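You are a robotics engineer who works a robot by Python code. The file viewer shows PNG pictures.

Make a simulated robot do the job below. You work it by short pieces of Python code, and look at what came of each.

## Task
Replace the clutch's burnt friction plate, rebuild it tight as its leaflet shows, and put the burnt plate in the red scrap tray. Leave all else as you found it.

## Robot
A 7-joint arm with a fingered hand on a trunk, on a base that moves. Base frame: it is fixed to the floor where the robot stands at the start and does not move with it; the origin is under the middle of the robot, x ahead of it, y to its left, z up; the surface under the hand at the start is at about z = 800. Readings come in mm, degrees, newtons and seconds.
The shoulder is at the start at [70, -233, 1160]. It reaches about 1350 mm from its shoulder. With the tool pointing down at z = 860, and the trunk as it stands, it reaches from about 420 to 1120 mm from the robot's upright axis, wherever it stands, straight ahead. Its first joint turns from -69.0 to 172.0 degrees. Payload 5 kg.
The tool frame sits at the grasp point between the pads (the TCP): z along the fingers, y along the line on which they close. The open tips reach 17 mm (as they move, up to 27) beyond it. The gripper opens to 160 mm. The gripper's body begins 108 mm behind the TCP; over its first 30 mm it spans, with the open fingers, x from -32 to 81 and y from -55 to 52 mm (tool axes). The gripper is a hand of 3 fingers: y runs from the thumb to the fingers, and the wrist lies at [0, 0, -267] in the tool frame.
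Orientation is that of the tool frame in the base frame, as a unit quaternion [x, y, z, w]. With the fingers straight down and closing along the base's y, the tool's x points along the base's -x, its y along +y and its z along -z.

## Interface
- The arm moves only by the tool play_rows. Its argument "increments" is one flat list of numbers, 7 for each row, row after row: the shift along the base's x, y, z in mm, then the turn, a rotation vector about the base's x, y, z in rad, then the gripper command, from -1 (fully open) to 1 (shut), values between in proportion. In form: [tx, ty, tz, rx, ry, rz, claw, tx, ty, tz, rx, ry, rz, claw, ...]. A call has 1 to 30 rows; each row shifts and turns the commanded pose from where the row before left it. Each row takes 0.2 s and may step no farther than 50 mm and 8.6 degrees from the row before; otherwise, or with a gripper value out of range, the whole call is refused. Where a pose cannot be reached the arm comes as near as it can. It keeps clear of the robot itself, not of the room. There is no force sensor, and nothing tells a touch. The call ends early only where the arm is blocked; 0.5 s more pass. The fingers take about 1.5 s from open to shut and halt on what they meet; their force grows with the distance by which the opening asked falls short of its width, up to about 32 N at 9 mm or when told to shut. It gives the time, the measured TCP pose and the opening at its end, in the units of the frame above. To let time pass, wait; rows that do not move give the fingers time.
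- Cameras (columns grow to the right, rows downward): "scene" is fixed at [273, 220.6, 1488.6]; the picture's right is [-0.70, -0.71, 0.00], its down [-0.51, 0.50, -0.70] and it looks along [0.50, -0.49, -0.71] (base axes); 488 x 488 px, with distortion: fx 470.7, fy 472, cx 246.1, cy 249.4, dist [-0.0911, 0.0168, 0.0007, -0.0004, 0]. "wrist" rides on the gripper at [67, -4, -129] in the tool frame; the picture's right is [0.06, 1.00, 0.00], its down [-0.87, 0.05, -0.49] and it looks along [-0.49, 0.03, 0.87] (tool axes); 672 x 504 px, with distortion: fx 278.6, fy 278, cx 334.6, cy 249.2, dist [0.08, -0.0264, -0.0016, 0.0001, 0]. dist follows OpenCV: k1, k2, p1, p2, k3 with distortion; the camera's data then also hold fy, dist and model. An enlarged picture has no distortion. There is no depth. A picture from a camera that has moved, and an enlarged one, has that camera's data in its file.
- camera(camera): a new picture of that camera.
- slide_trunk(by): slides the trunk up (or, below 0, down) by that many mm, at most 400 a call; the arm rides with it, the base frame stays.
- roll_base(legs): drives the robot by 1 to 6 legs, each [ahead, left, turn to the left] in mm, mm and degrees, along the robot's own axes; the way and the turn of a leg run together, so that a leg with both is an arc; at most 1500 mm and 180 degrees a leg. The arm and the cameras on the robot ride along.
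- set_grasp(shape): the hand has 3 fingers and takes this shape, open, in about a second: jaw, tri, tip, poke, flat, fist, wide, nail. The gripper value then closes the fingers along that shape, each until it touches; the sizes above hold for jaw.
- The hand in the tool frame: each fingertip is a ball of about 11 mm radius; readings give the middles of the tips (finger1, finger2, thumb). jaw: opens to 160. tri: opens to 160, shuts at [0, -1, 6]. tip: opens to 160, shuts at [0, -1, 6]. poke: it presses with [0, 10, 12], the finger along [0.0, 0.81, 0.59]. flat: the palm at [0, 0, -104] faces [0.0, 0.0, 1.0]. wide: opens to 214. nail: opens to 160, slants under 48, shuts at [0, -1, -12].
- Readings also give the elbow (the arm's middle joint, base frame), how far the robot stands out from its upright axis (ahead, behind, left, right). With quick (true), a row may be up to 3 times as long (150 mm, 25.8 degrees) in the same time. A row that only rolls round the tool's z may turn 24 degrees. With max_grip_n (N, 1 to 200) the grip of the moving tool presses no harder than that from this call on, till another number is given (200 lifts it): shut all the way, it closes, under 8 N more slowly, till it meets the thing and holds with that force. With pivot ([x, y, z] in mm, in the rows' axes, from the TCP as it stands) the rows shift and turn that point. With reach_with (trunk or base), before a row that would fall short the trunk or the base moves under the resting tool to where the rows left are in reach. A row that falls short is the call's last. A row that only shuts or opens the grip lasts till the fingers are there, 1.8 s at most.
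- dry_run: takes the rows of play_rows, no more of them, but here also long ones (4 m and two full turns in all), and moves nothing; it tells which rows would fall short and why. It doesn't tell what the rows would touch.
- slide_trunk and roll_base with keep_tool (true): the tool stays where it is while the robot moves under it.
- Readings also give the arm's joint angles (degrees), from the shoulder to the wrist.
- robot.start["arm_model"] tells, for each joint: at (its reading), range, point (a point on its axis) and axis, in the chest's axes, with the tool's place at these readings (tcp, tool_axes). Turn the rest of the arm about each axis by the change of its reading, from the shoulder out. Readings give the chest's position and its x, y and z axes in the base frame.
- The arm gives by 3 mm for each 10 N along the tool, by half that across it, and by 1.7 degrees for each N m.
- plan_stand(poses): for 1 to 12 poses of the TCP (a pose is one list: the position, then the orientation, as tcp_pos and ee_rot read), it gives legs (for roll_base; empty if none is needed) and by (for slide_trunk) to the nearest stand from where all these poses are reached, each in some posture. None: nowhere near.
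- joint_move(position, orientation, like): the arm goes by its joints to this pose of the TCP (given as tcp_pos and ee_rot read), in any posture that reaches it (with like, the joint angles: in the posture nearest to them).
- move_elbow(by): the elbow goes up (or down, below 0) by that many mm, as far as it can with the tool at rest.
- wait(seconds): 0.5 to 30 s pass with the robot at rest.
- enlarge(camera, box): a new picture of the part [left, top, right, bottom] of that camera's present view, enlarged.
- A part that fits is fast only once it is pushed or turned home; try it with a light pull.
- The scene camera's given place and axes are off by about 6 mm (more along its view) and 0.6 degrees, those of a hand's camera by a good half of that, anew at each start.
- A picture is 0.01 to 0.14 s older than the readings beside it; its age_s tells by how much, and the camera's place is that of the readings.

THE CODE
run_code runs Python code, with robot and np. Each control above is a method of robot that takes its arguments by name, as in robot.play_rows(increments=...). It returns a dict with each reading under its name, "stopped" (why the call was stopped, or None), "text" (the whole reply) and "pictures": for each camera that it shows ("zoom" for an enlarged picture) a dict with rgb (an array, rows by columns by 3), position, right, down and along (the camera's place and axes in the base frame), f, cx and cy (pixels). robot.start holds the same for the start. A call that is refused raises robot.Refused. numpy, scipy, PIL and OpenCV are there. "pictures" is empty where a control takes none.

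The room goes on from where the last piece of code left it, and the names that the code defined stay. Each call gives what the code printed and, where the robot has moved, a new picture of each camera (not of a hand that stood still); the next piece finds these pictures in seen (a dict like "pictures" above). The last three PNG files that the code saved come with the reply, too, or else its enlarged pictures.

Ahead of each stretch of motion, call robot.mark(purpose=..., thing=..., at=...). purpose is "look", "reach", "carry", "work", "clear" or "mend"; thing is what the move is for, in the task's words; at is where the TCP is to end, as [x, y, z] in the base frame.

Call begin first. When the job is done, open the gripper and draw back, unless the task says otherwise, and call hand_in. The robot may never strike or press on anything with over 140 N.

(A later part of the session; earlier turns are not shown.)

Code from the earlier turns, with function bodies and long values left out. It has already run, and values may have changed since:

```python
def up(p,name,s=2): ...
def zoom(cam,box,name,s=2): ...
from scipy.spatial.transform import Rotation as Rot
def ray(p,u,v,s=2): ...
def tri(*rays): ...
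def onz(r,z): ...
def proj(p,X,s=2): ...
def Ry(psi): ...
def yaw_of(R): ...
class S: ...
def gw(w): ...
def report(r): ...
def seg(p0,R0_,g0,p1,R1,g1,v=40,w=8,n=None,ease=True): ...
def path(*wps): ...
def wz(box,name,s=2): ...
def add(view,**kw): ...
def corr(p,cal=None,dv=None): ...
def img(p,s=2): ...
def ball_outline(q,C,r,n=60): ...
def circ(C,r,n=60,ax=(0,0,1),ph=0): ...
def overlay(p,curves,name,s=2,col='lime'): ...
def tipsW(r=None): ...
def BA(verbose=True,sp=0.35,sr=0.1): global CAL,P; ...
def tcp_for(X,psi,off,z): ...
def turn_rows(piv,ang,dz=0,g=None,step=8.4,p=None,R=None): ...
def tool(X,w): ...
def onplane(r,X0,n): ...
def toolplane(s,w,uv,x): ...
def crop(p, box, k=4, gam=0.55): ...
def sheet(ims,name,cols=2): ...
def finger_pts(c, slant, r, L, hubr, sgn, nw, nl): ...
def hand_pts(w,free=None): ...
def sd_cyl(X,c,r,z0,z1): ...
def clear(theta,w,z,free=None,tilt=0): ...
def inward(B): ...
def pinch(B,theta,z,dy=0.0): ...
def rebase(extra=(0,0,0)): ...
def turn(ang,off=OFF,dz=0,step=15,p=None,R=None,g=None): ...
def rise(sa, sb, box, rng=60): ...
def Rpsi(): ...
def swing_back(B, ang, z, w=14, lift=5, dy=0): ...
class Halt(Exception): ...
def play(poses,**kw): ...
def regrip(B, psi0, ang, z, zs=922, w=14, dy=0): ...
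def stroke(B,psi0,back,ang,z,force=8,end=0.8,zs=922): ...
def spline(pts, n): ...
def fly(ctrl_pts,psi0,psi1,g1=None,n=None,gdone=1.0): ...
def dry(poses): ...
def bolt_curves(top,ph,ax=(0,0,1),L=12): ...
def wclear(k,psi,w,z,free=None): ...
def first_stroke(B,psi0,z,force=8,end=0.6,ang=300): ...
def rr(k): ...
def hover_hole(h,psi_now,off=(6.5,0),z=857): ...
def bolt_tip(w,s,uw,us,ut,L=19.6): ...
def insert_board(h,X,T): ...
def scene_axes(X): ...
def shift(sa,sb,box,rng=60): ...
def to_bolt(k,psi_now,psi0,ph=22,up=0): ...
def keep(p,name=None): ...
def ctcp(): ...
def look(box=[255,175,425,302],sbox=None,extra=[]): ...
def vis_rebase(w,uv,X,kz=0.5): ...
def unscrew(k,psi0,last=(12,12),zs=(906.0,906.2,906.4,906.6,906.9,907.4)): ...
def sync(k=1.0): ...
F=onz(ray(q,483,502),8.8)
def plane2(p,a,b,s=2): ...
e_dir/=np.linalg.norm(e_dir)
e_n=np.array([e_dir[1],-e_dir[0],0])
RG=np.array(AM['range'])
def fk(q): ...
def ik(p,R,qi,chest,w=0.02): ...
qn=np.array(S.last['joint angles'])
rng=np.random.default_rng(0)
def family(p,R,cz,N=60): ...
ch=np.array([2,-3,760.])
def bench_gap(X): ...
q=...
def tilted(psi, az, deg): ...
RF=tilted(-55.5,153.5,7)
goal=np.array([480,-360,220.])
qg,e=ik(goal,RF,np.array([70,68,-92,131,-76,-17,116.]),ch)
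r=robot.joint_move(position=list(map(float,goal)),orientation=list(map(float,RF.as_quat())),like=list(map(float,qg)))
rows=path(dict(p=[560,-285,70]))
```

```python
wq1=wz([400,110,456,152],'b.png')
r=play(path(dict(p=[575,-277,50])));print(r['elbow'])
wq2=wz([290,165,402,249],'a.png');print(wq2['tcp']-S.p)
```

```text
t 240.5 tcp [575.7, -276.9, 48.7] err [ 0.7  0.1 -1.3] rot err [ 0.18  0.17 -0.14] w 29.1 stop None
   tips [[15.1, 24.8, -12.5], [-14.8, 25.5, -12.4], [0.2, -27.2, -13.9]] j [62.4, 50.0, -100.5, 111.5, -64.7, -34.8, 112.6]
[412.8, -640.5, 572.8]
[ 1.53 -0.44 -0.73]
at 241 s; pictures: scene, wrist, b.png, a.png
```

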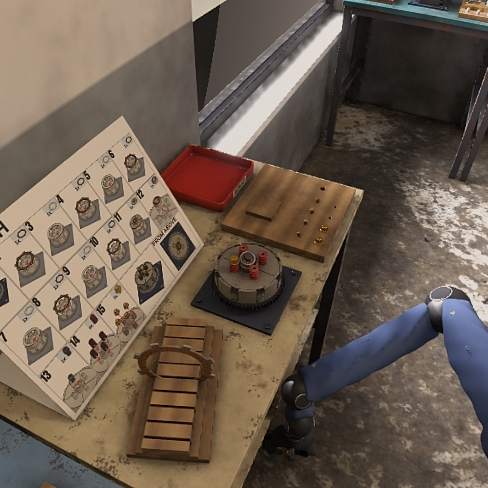

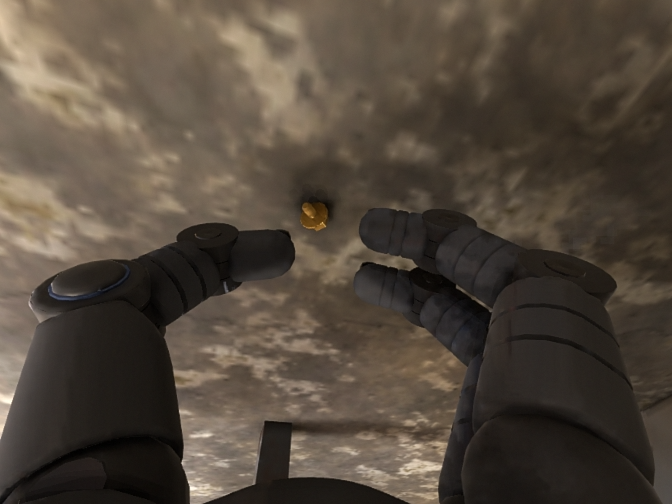

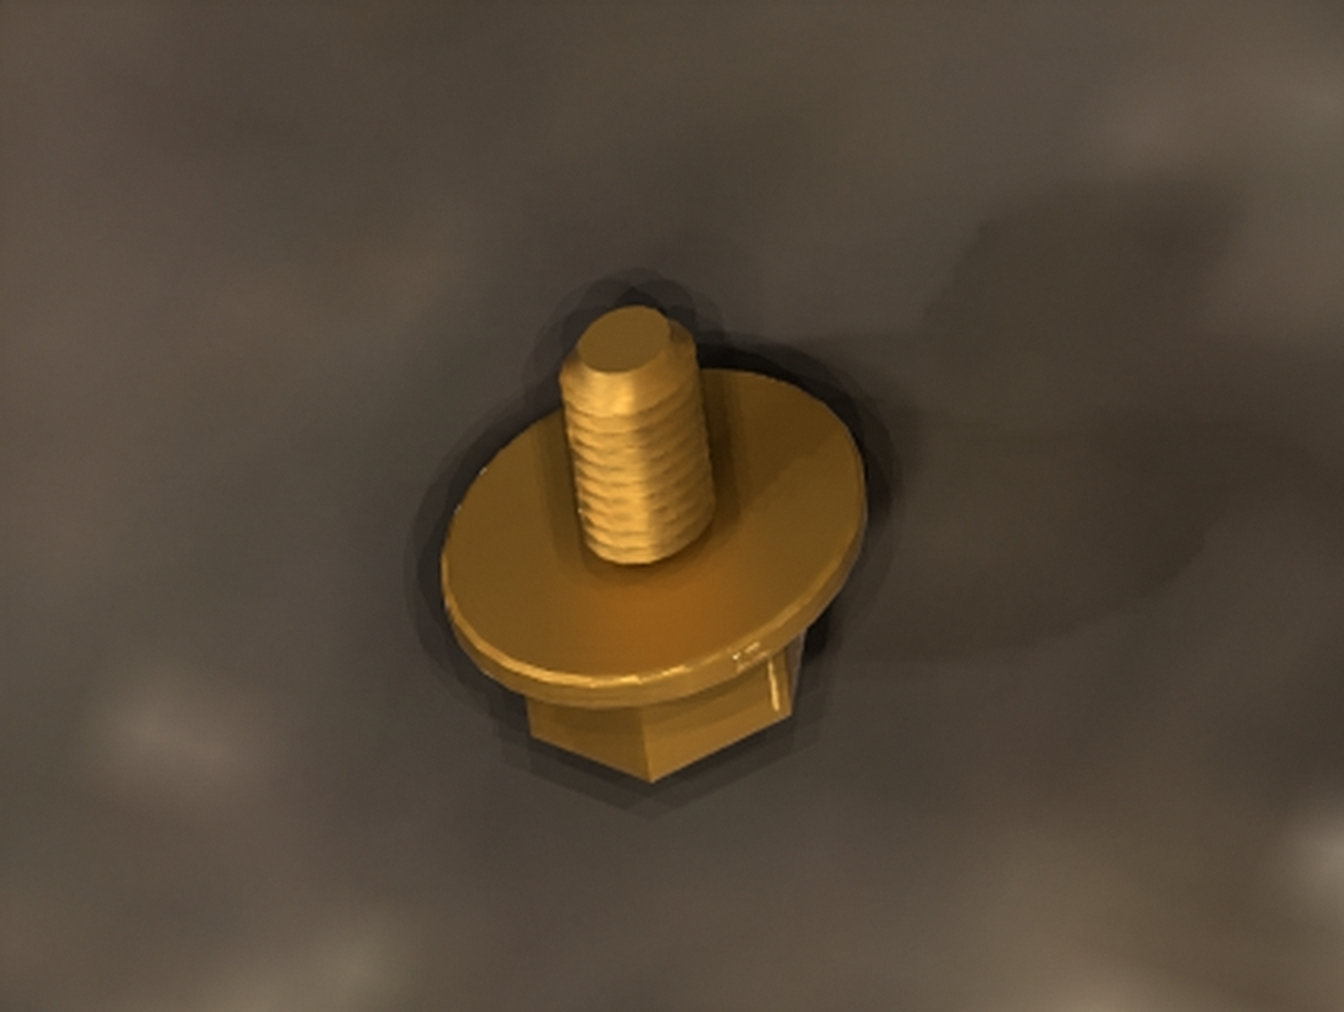

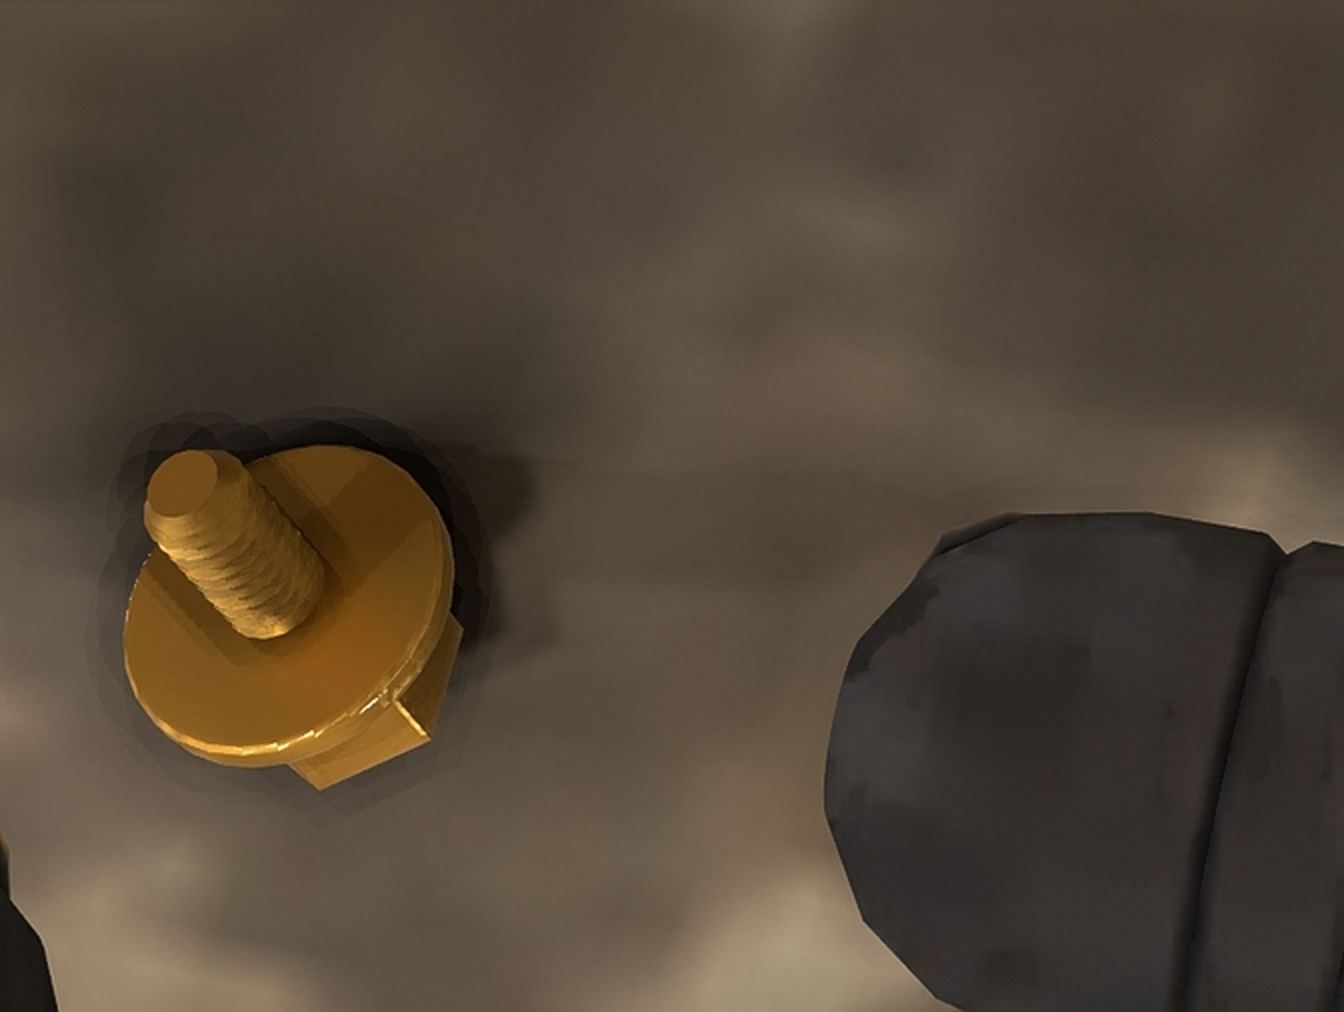

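```python
pts={}
for k,(a,b) in {'tip':((625,339),(184,483)),'fl':((652,522),(284,596)),'c1':((652,782),(321,790)),'c2':((791,715),(430,741))}.items():
    pts[k],e=tri(ray(corr(wq1),*a),ray(corr(wq2),*b));print(k,pts[k],e)
ax=pts['tip']-pts['fl'];L=np.linalg.norm(ax);ax/=L;print(L,ax,np.degrees(np.arctan2(ax[1],ax[0])),np.degrees(np.arcsin(ax[2])),np.linalg.norm(pts['c1']-pts['c2']))
cv=[circ(pts['fl'],9.4,60,ax),circ(pts['fl']-1.6*ax,9.4,60,ax),circ(pts['tip'],2,30,ax),circ(pts['fl'],3,30,ax),circ(pts['fl']-9.6*ax,6.9,30,ax)]
overlay(wq2,cv,'a.png')
print('floor z',pts['fl'][2]-1.6*ax[2]-9.4*np.sqrt(1-ax[2]**2))
```

```text
tip [ 563.52 -280.31   15.78] [0.36, 0.36]
fl [ 572.63 -284.68   11.16] [0.4, 0.4]
c1 [ 580.75 -292.57   12.78] [0.28, 0.28]
c2 [ 583.61 -286.5    13.03] [0.26, 0.26]
11.106662755404994 [-0.82  0.39  0.42] 154.3636914177605 24.613695894814537 6.717750502455002
floor z 1.9456566856630495
at 241 s; pictures: a.png
```

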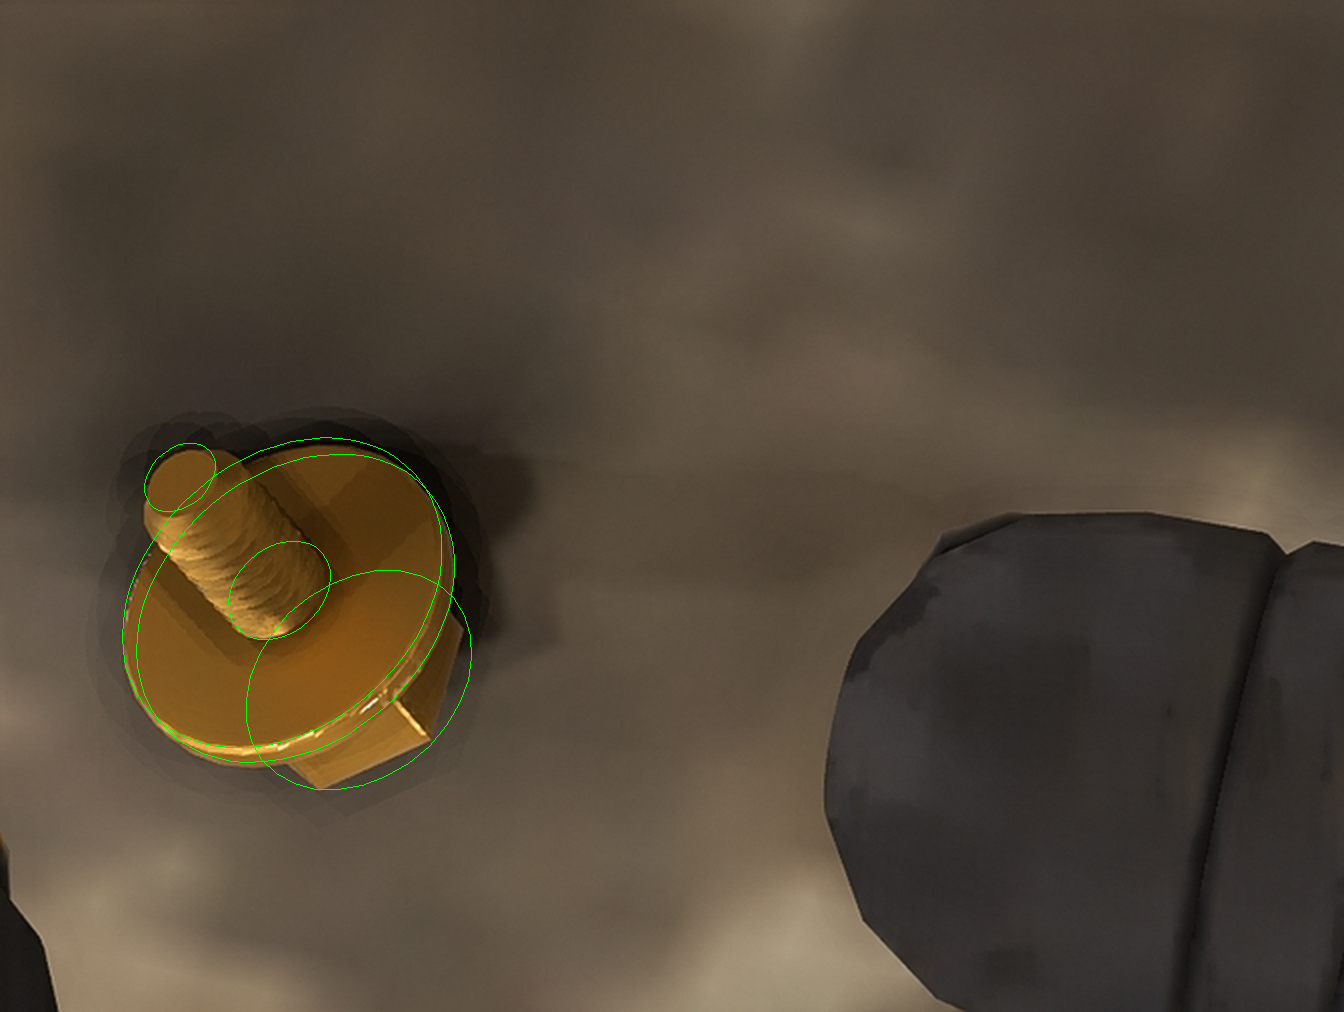

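```python
S.p=wq2['tcp'].copy()
uh=np.array([ax[0],ax[1],0]);uh/=np.linalg.norm(uh);ZF=1.7
ful=pts['fl']+3.9*uh;ful[2]=ZF
def thumb_at(s,h): return ful+s*uh+[0,0,h]-RF.apply([0,-27.2,0])
robot.mark(purpose='mend',thing='fallen clutch bolt',at=list(thumb_at(20,8)))
r=play(path(dict(p=thumb_at(10,21),n=5)))
w=wz([250,190,362,274],'a.png');print(w['tcp']-S.p);overlay(w,cv,'a.png')
```

```text
t 242.0 tcp [580.9, -263.0, 28.0] err [-1.52  0.21  3.69] rot err [ 0.19 -0.09 -0.29] w 29.1 stop None
   tips [[15.1, 24.8, -12.5], [-14.8, 25.5, -12.4], [0.2, -27.2, -13.9]] j [60.7, 47.8, -100.5, 108.7, -63.0, -35.6, 111.4]
[-0.33  0.53  3.24]
at 242 s; pictures: scene, wrist, a.png
```

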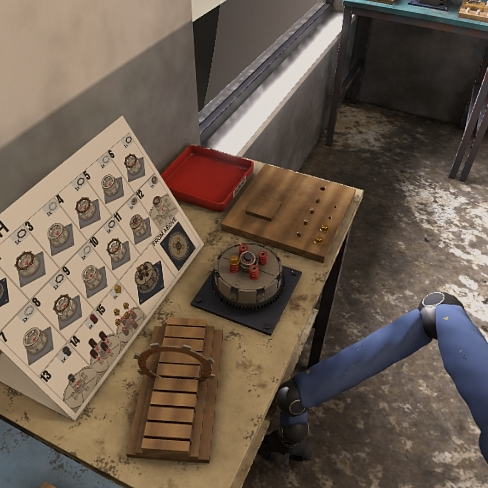

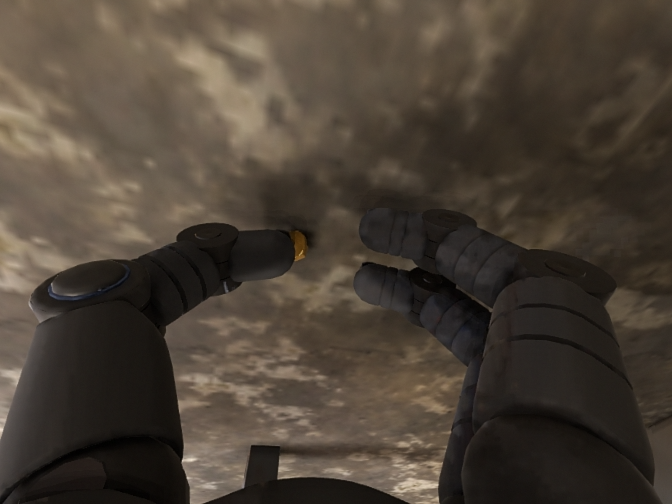

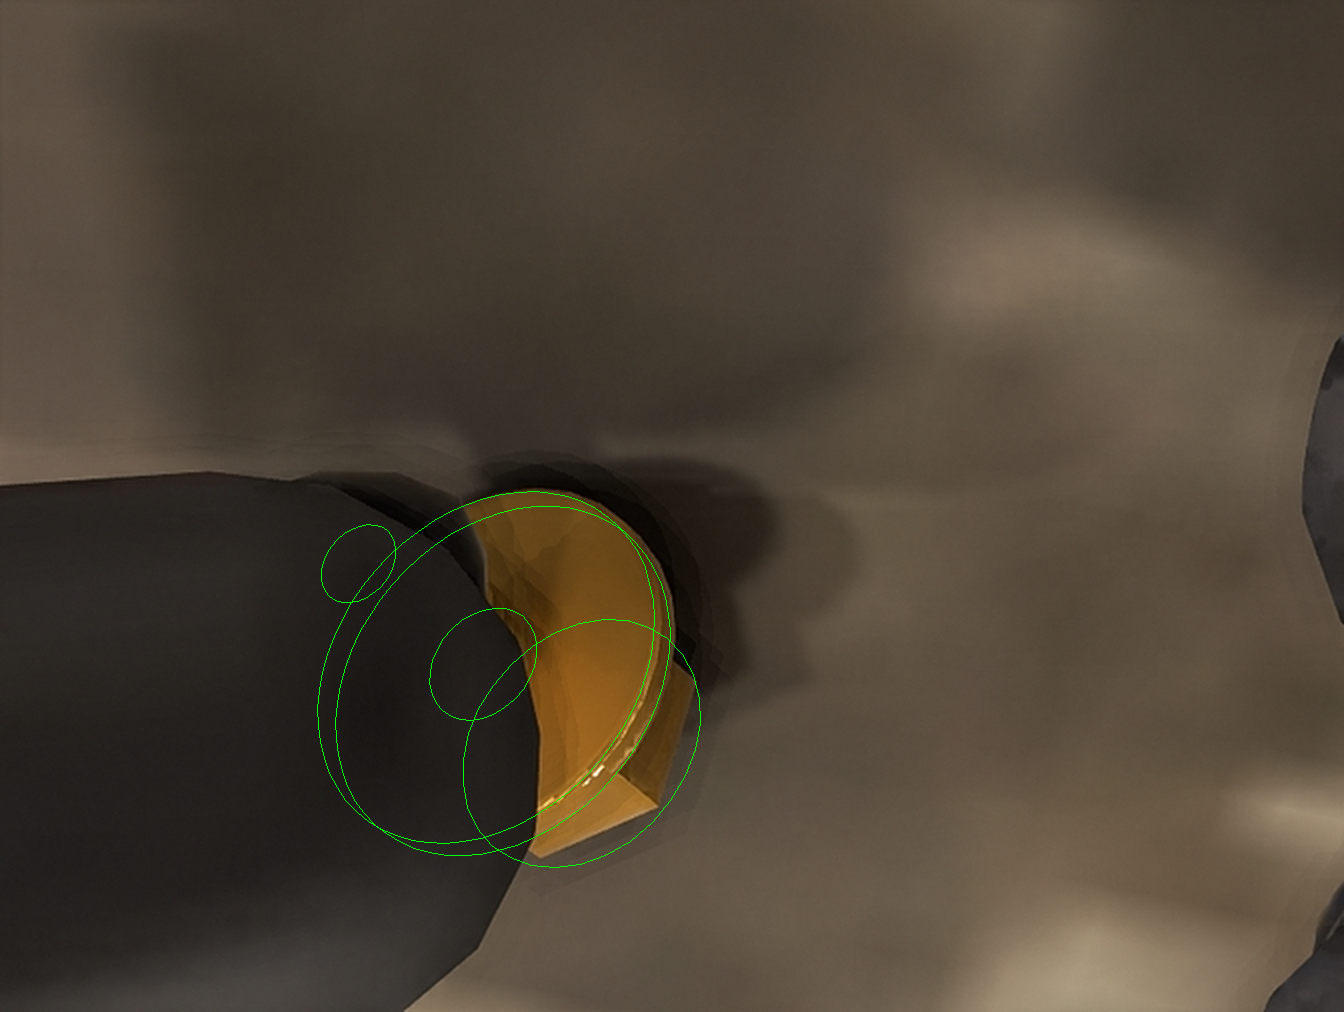

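```python
S.p=w['tcp'].copy()
rows=[(thumb_at(s,h),RF,S.g) for s,h in ((10,19),(10.5,15.5),(13,13.5),(15.5,11.5),(18,9),(20,7),(21,6.5))]
r=play(rows)
w=wz([250,190,362,274],'a.png');print(w['tcp']-S.p);overlay(w,cv,'a.png')
```

```text
t 243.6 tcp [577.1, -262.6, 36.1] err [ 4.59 -4.15 26.29] rot err [ 0.42 -0.35 -0.01] w 29.1 stop stopped in row 2: the arm was blocked; the commanded pose is now the measured one
   tips [[15.1, 24.8, -12.5], [-14.8, 25.5, -12.4], [0.2, -27.2, -13.9]] j [61.1, 48.5, -100.1, 110.4, -64.0, -35.8, 112.4]
Traceback (most recent call last):
  File "code69", line 4, in <module>
    r=play(rows)
  File "code29", line 14, in play
    raise Halt(r['text'])
Halt: time_s: 243.6
tcp_pos: [577.1, -262.6, 36.1]
ee_rot: [0.465, 0.883, 0.006, 0.062]
width: 29.1
shape: nail
fingertips: [[15.1, 24.8, -12.5], [-14.8, 25.5, -12.4], [0.2, -27.2, -13.9]]
joint angles: [61.1, 48.5, -100.1, 110.4, -64.0, -35.8, 112.4]
elbow: [421.1, -627.2, 559.4]
joints allow a turn about the tool's z of: [60.0, -290.0]
trunk travel left (down, up): [-150.0, 790.0]
robot x, y, heading: [-2.0, 3.9, 0.3]
stands out: [663.0, 280.0, 280.0, 719.0]
chest position: [2.2, -2.4, 760.3]
chest axes: [[1.0, 0.0031, -0.0036], [-0.0031, 1.0, 0.0043], [0.0037, -0.0043, 1.0]]
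stopped in row 2: the arm was blocked; the commanded pose is now the measured one
at 244 s; pictures: scene, wrist
```

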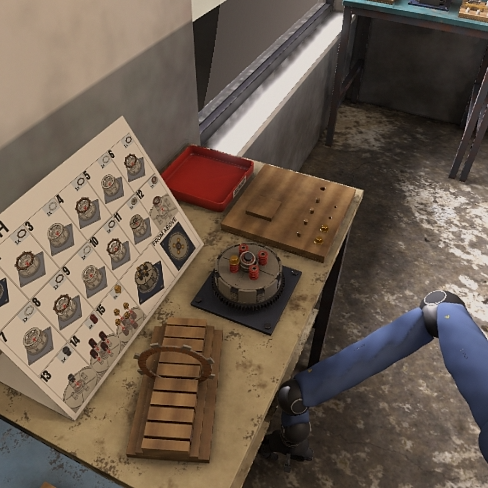

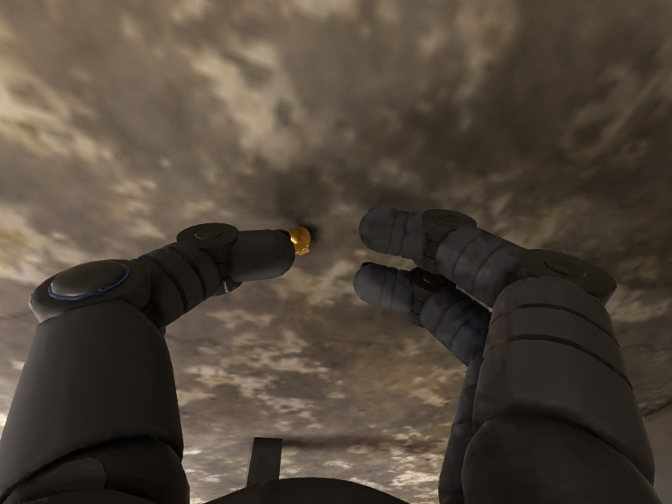

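```python
def arm_pts(q,tcp):
    T,M,pts=fk(q);return pts+(np.array(tcp)-T)
SH=np.array([621.75,-261.27,0])
pa=arm_pts(np.array([60.7,47.8,-100.5,108.7,-63.0,-35.6,111.4]),[582,-263,27.5])
print(pa[3:],(pa[3:]-F)@e_n)
pb=arm_pts(np.array(S.last['joint angles']),S.last['tcp_pos'])
s=zoom('scene',[240,350,340,470],'b.png')
overlay(s,[ball_outline(corr(s),pb[4],50),ball_outline(corr(s),pb[5],40)]+[np.array([F*[1,1,0]+e_n*d+e_dir*t+[0,0,z] for t in (-200,200)]) for d,z in ((58,305),(58,290))],'b.png')
```

```text
[[ 418.97 -620.22  556.19]
 [ 586.88 -273.32  374.95]
 [ 551.03 -247.03  291.93]
 [ 557.38 -250.3   237.39]] [-266.29   15.03   -8.97   -4.22]
at 244 s; pictures: b.png
```

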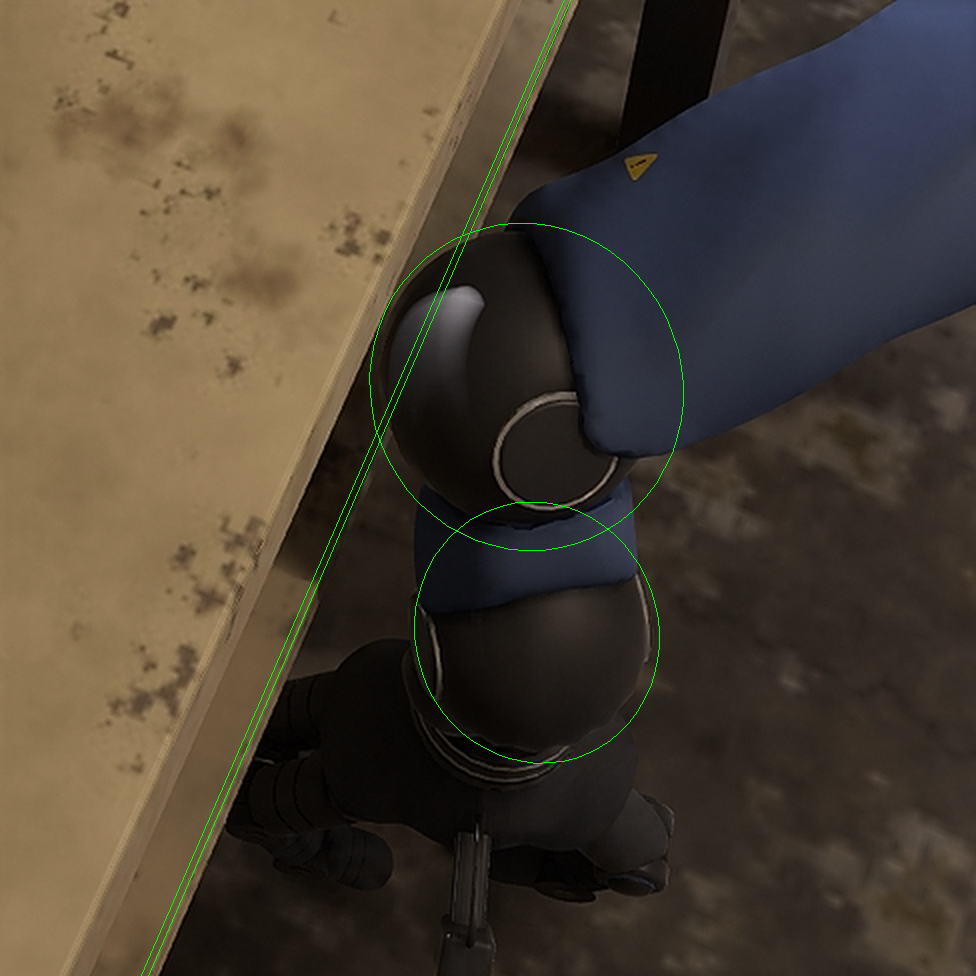

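```python
sync()
RF=tilted(-55.5,153.5,17)
q,e=ik(thumb_at(10,14),RF,np.array(S.last['joint angles']),ch);pa=fk(q)[2]+ch;print(q,e,pa[4],(pa[3:]-F)@e_n)
r=play(path(dict(p=thumb_at(10,19.5),R=RF,n=5)))
w=wz([250,190,362,274],'a.png');print(w['tcp']-S.p);overlay(w,cv,'a.png')
pb=arm_pts(np.array(S.last['joint angles']),S.last['tcp_pos']);print((pb[3:]-F)@e_n,pb[4])
```

```text
cam tcp [ 578.46 -262.4    36.33] err [1.36 0.2  0.23]
[  58.79   46.5  -102.78  110.61  -59.94  -48.59  112.55] 0.001678121988047368 [ 552.42 -257.07  354.71] [-265.42  -11.29  -38.39  -27.57]
t 245.7 tcp [581.5, -262.7, 25.1] err [-0.5   0.3   0.04] rot err [-0.01 -0.03 -0.22] w 29.1 stop None
   tips [[15.1, 24.8, -12.5], [-14.8, 25.5, -12.4], [0.2, -27.2, -13.9]] j [59.2, 46.8, -102.2, 111.9, -62.4, -49.2, 114.6]
[-0.01  0.31 -1.28]
[-264.48   -9.84  -39.19  -28.28] [ 551.87 -251.63  359.51]
at 246 s; pictures: scene, wrist, a.png
```

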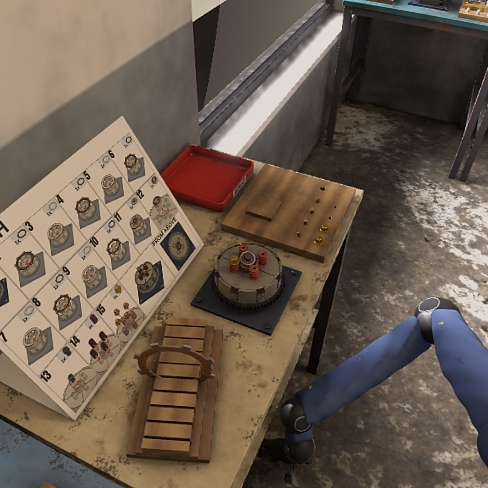

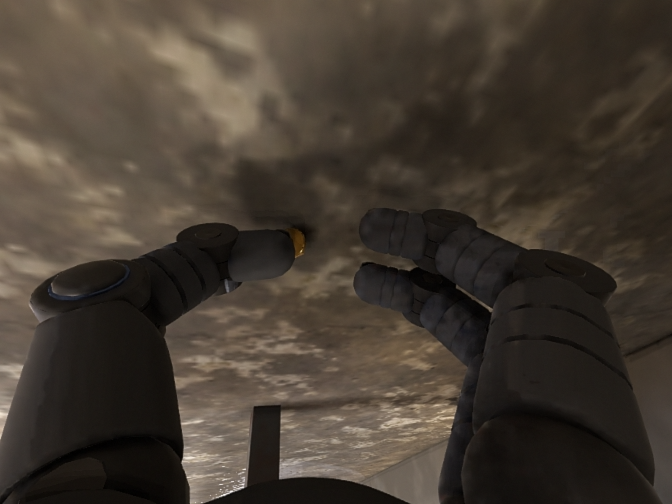

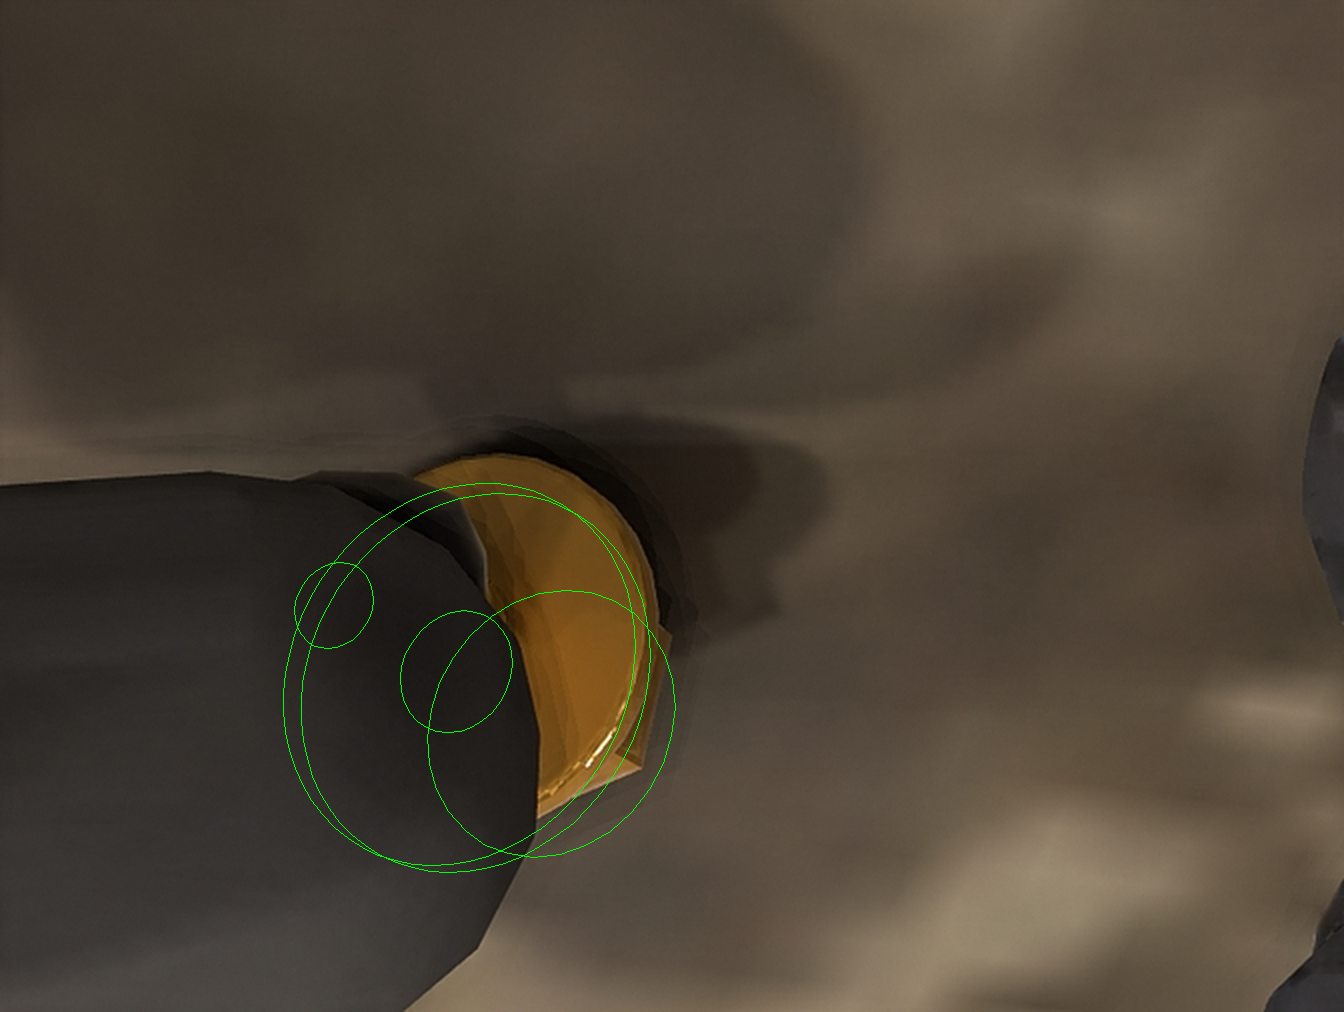

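```python
ful[2]=0.7
rows=[(thumb_at(s,h),RF,S.g) for s,h in ((10,17),(10.5,14.3),(13,12.3),(15.5,10.3),(18,8),(19.5,6.2),(20,5.8))]
r=play(rows)
w=wz([250,190,362,274],'a.png');print(w['tcp']-S.p);overlay(w,cv,'a.png')
```

```text
t 247.2 tcp [572.3, -258.9, 10.3] err [-0.68 -0.23 -0.06] rot err [-0.16 -0.08 -0.24] w 29.1 stop None
   tips [[15.1, 24.8, -12.5], [-14.8, 25.5, -12.4], [0.2, -27.2, -13.9]] j [57.8, 46.4, -102.5, 111.3, -60.8, -50.3, 113.7]
[-0.64 -0.25  0.28]
at 247 s; pictures: scene, wrist, a.png
```

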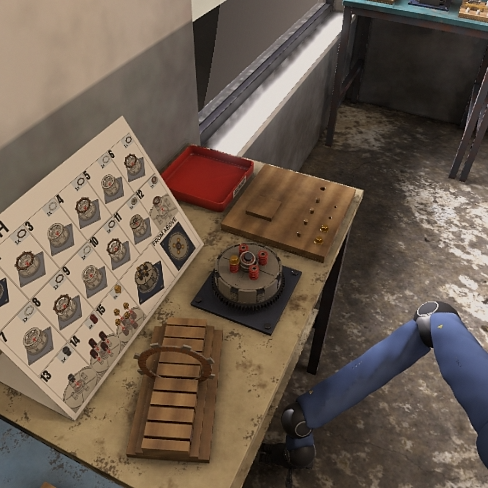

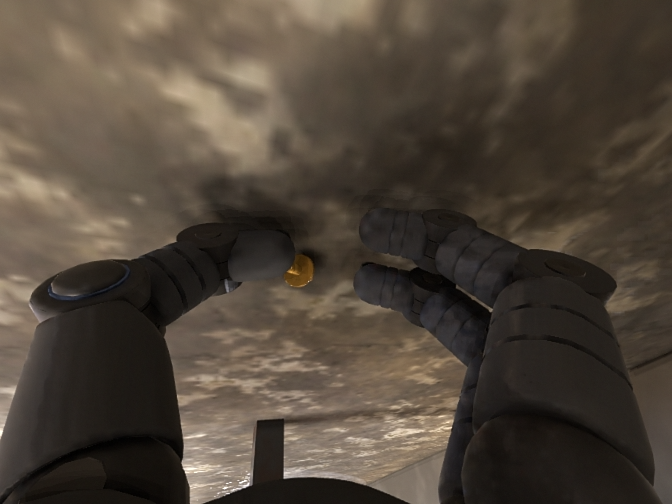

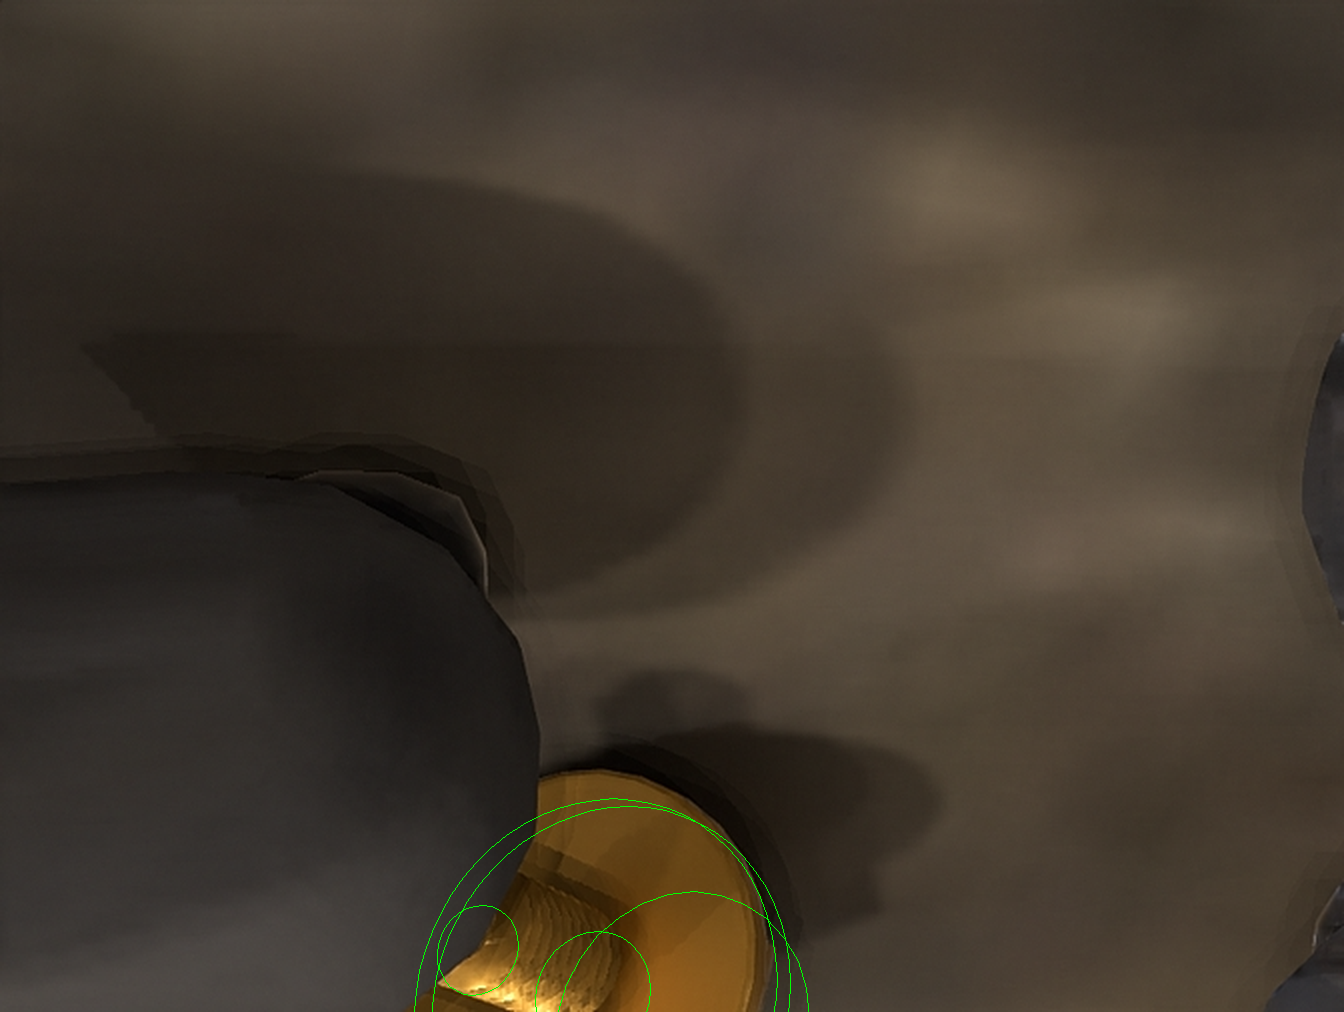

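```python
w=wz([255,230,345,298],'a.png');overlay(w,cv,'a.png');wq3=w
```

```text
at 247 s; pictures: a.png
```

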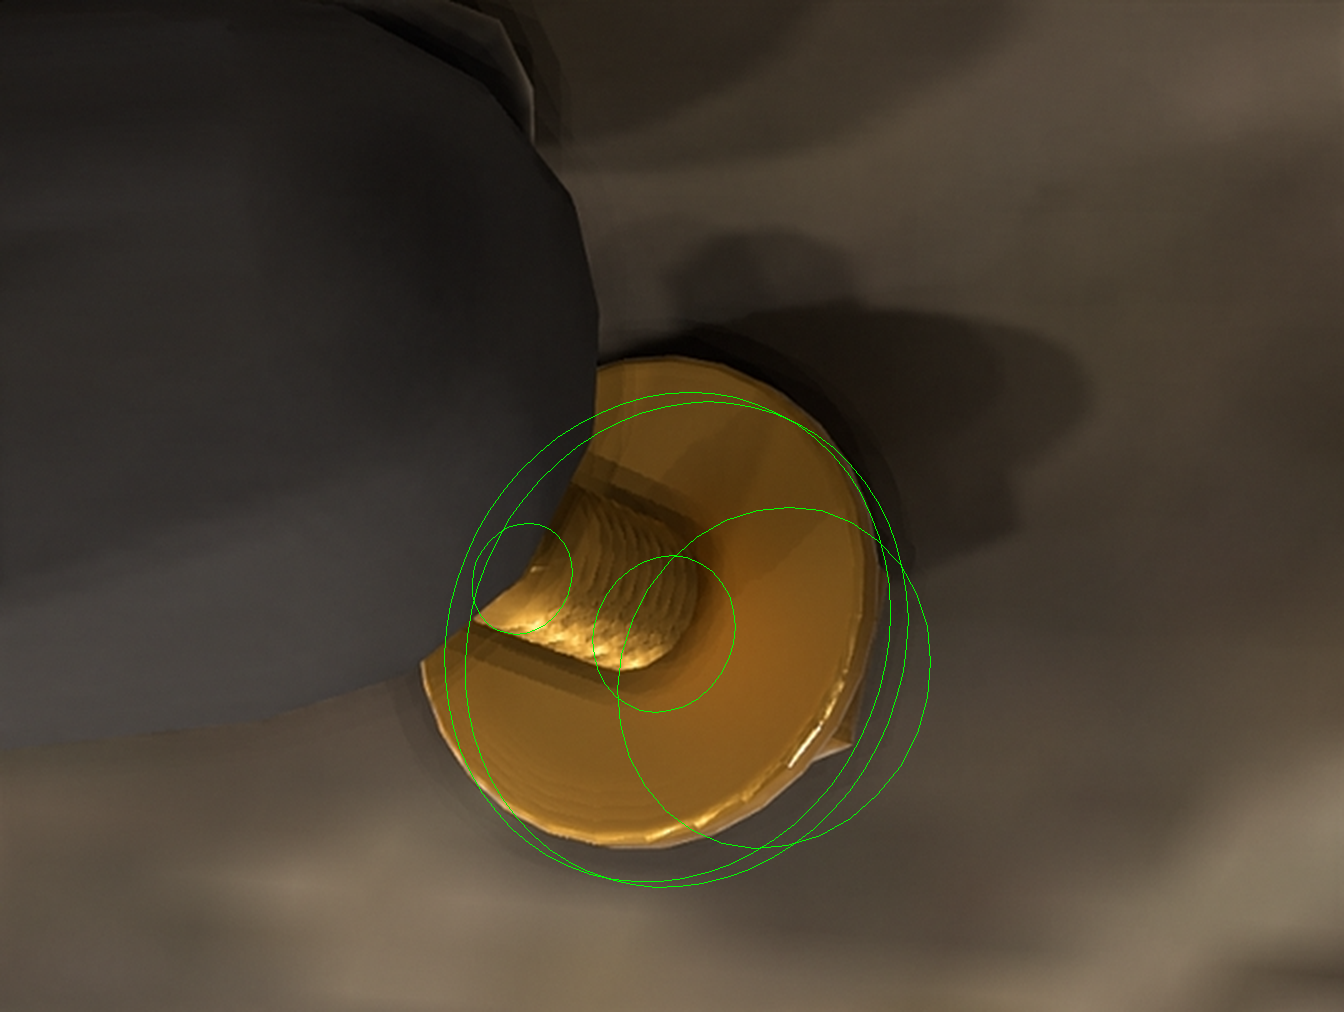

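```python
ful[2]=0.0
rows=[(thumb_at(s,h),RF,S.g) for s,h in ((20,13),(17,20),(10,21),(6,19),(6,16),(6.5,13.8),(8,12),(10,10.3),(12,8.6),(14,7))]
r=play(rows)
w=wz([255,215,345,283],'a.png');print(w['tcp']-S.p);overlay(w,cv,'a.png')
```

```text
t 249.5 tcp [578.4, -261.3, 11.9] err [ 0.01 -0.03  1.04] rot err [-0.01 -0.03 -0.22] w 29.1 stop None
   tips [[15.1, 24.8, -12.5], [-14.8, 25.5, -12.4], [0.2, -27.2, -13.9]] j [58.3, 46.4, -102.6, 110.9, -60.6, -49.7, 113.4]
[ 0.53 -0.01  1.17]
at 250 s; pictures: scene, wrist, a.png
```

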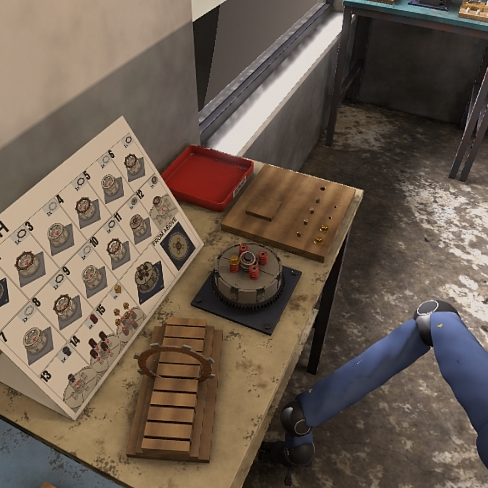

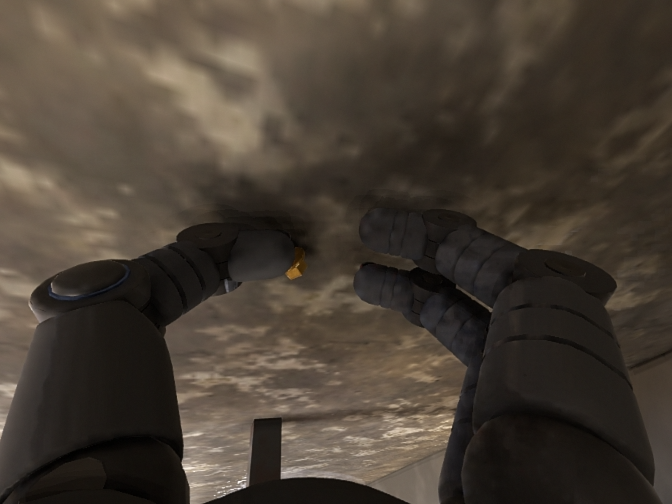

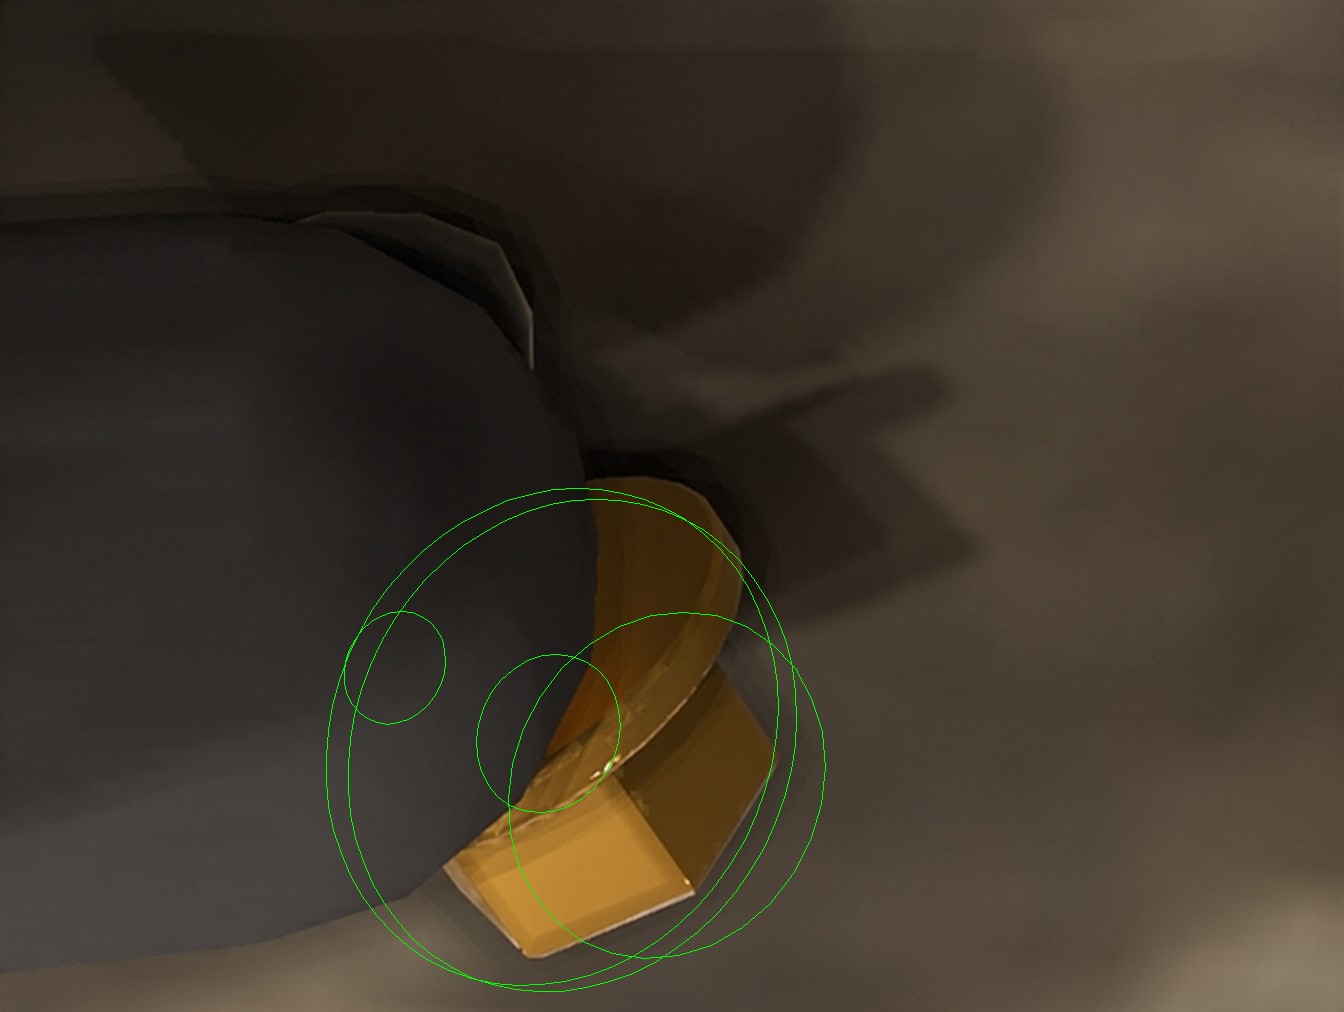

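```python
rows=[(thumb_at(s,h),RF,S.g) for s,h in ((15.5,5.5),(17,4.2),(19,3.8),(23,4.5),(28,8),(30,16),(26,28))]
pe=ful+[0,0,38]-RF.apply([7.8,0,0])
rows+=seg(rows[-1][0],RF,S.g,pe,RF,S.g,n=3)
r=play(rows)
w=wz([285,185,375,253],'a.png');print(w['tcp']-S.p);overlay(w,cv,'a.png');wq4=w
```

```text
t 252.1 tcp [571.9, -290.2, 40.8] err [-1.36 -0.92  0.81] rot err [ 0.03  0.09 -0.07] w 29.1 stop None
   tips [[15.1, 24.8, -12.5], [-14.8, 25.5, -12.4], [0.2, -27.2, -13.9]] j [59.8, 50.5, -102.1, 114.5, -61.9, -48.8, 113.1]
[-0.78 -1.11  0.18]
at 252 s; pictures: scene, wrist, a.png
```

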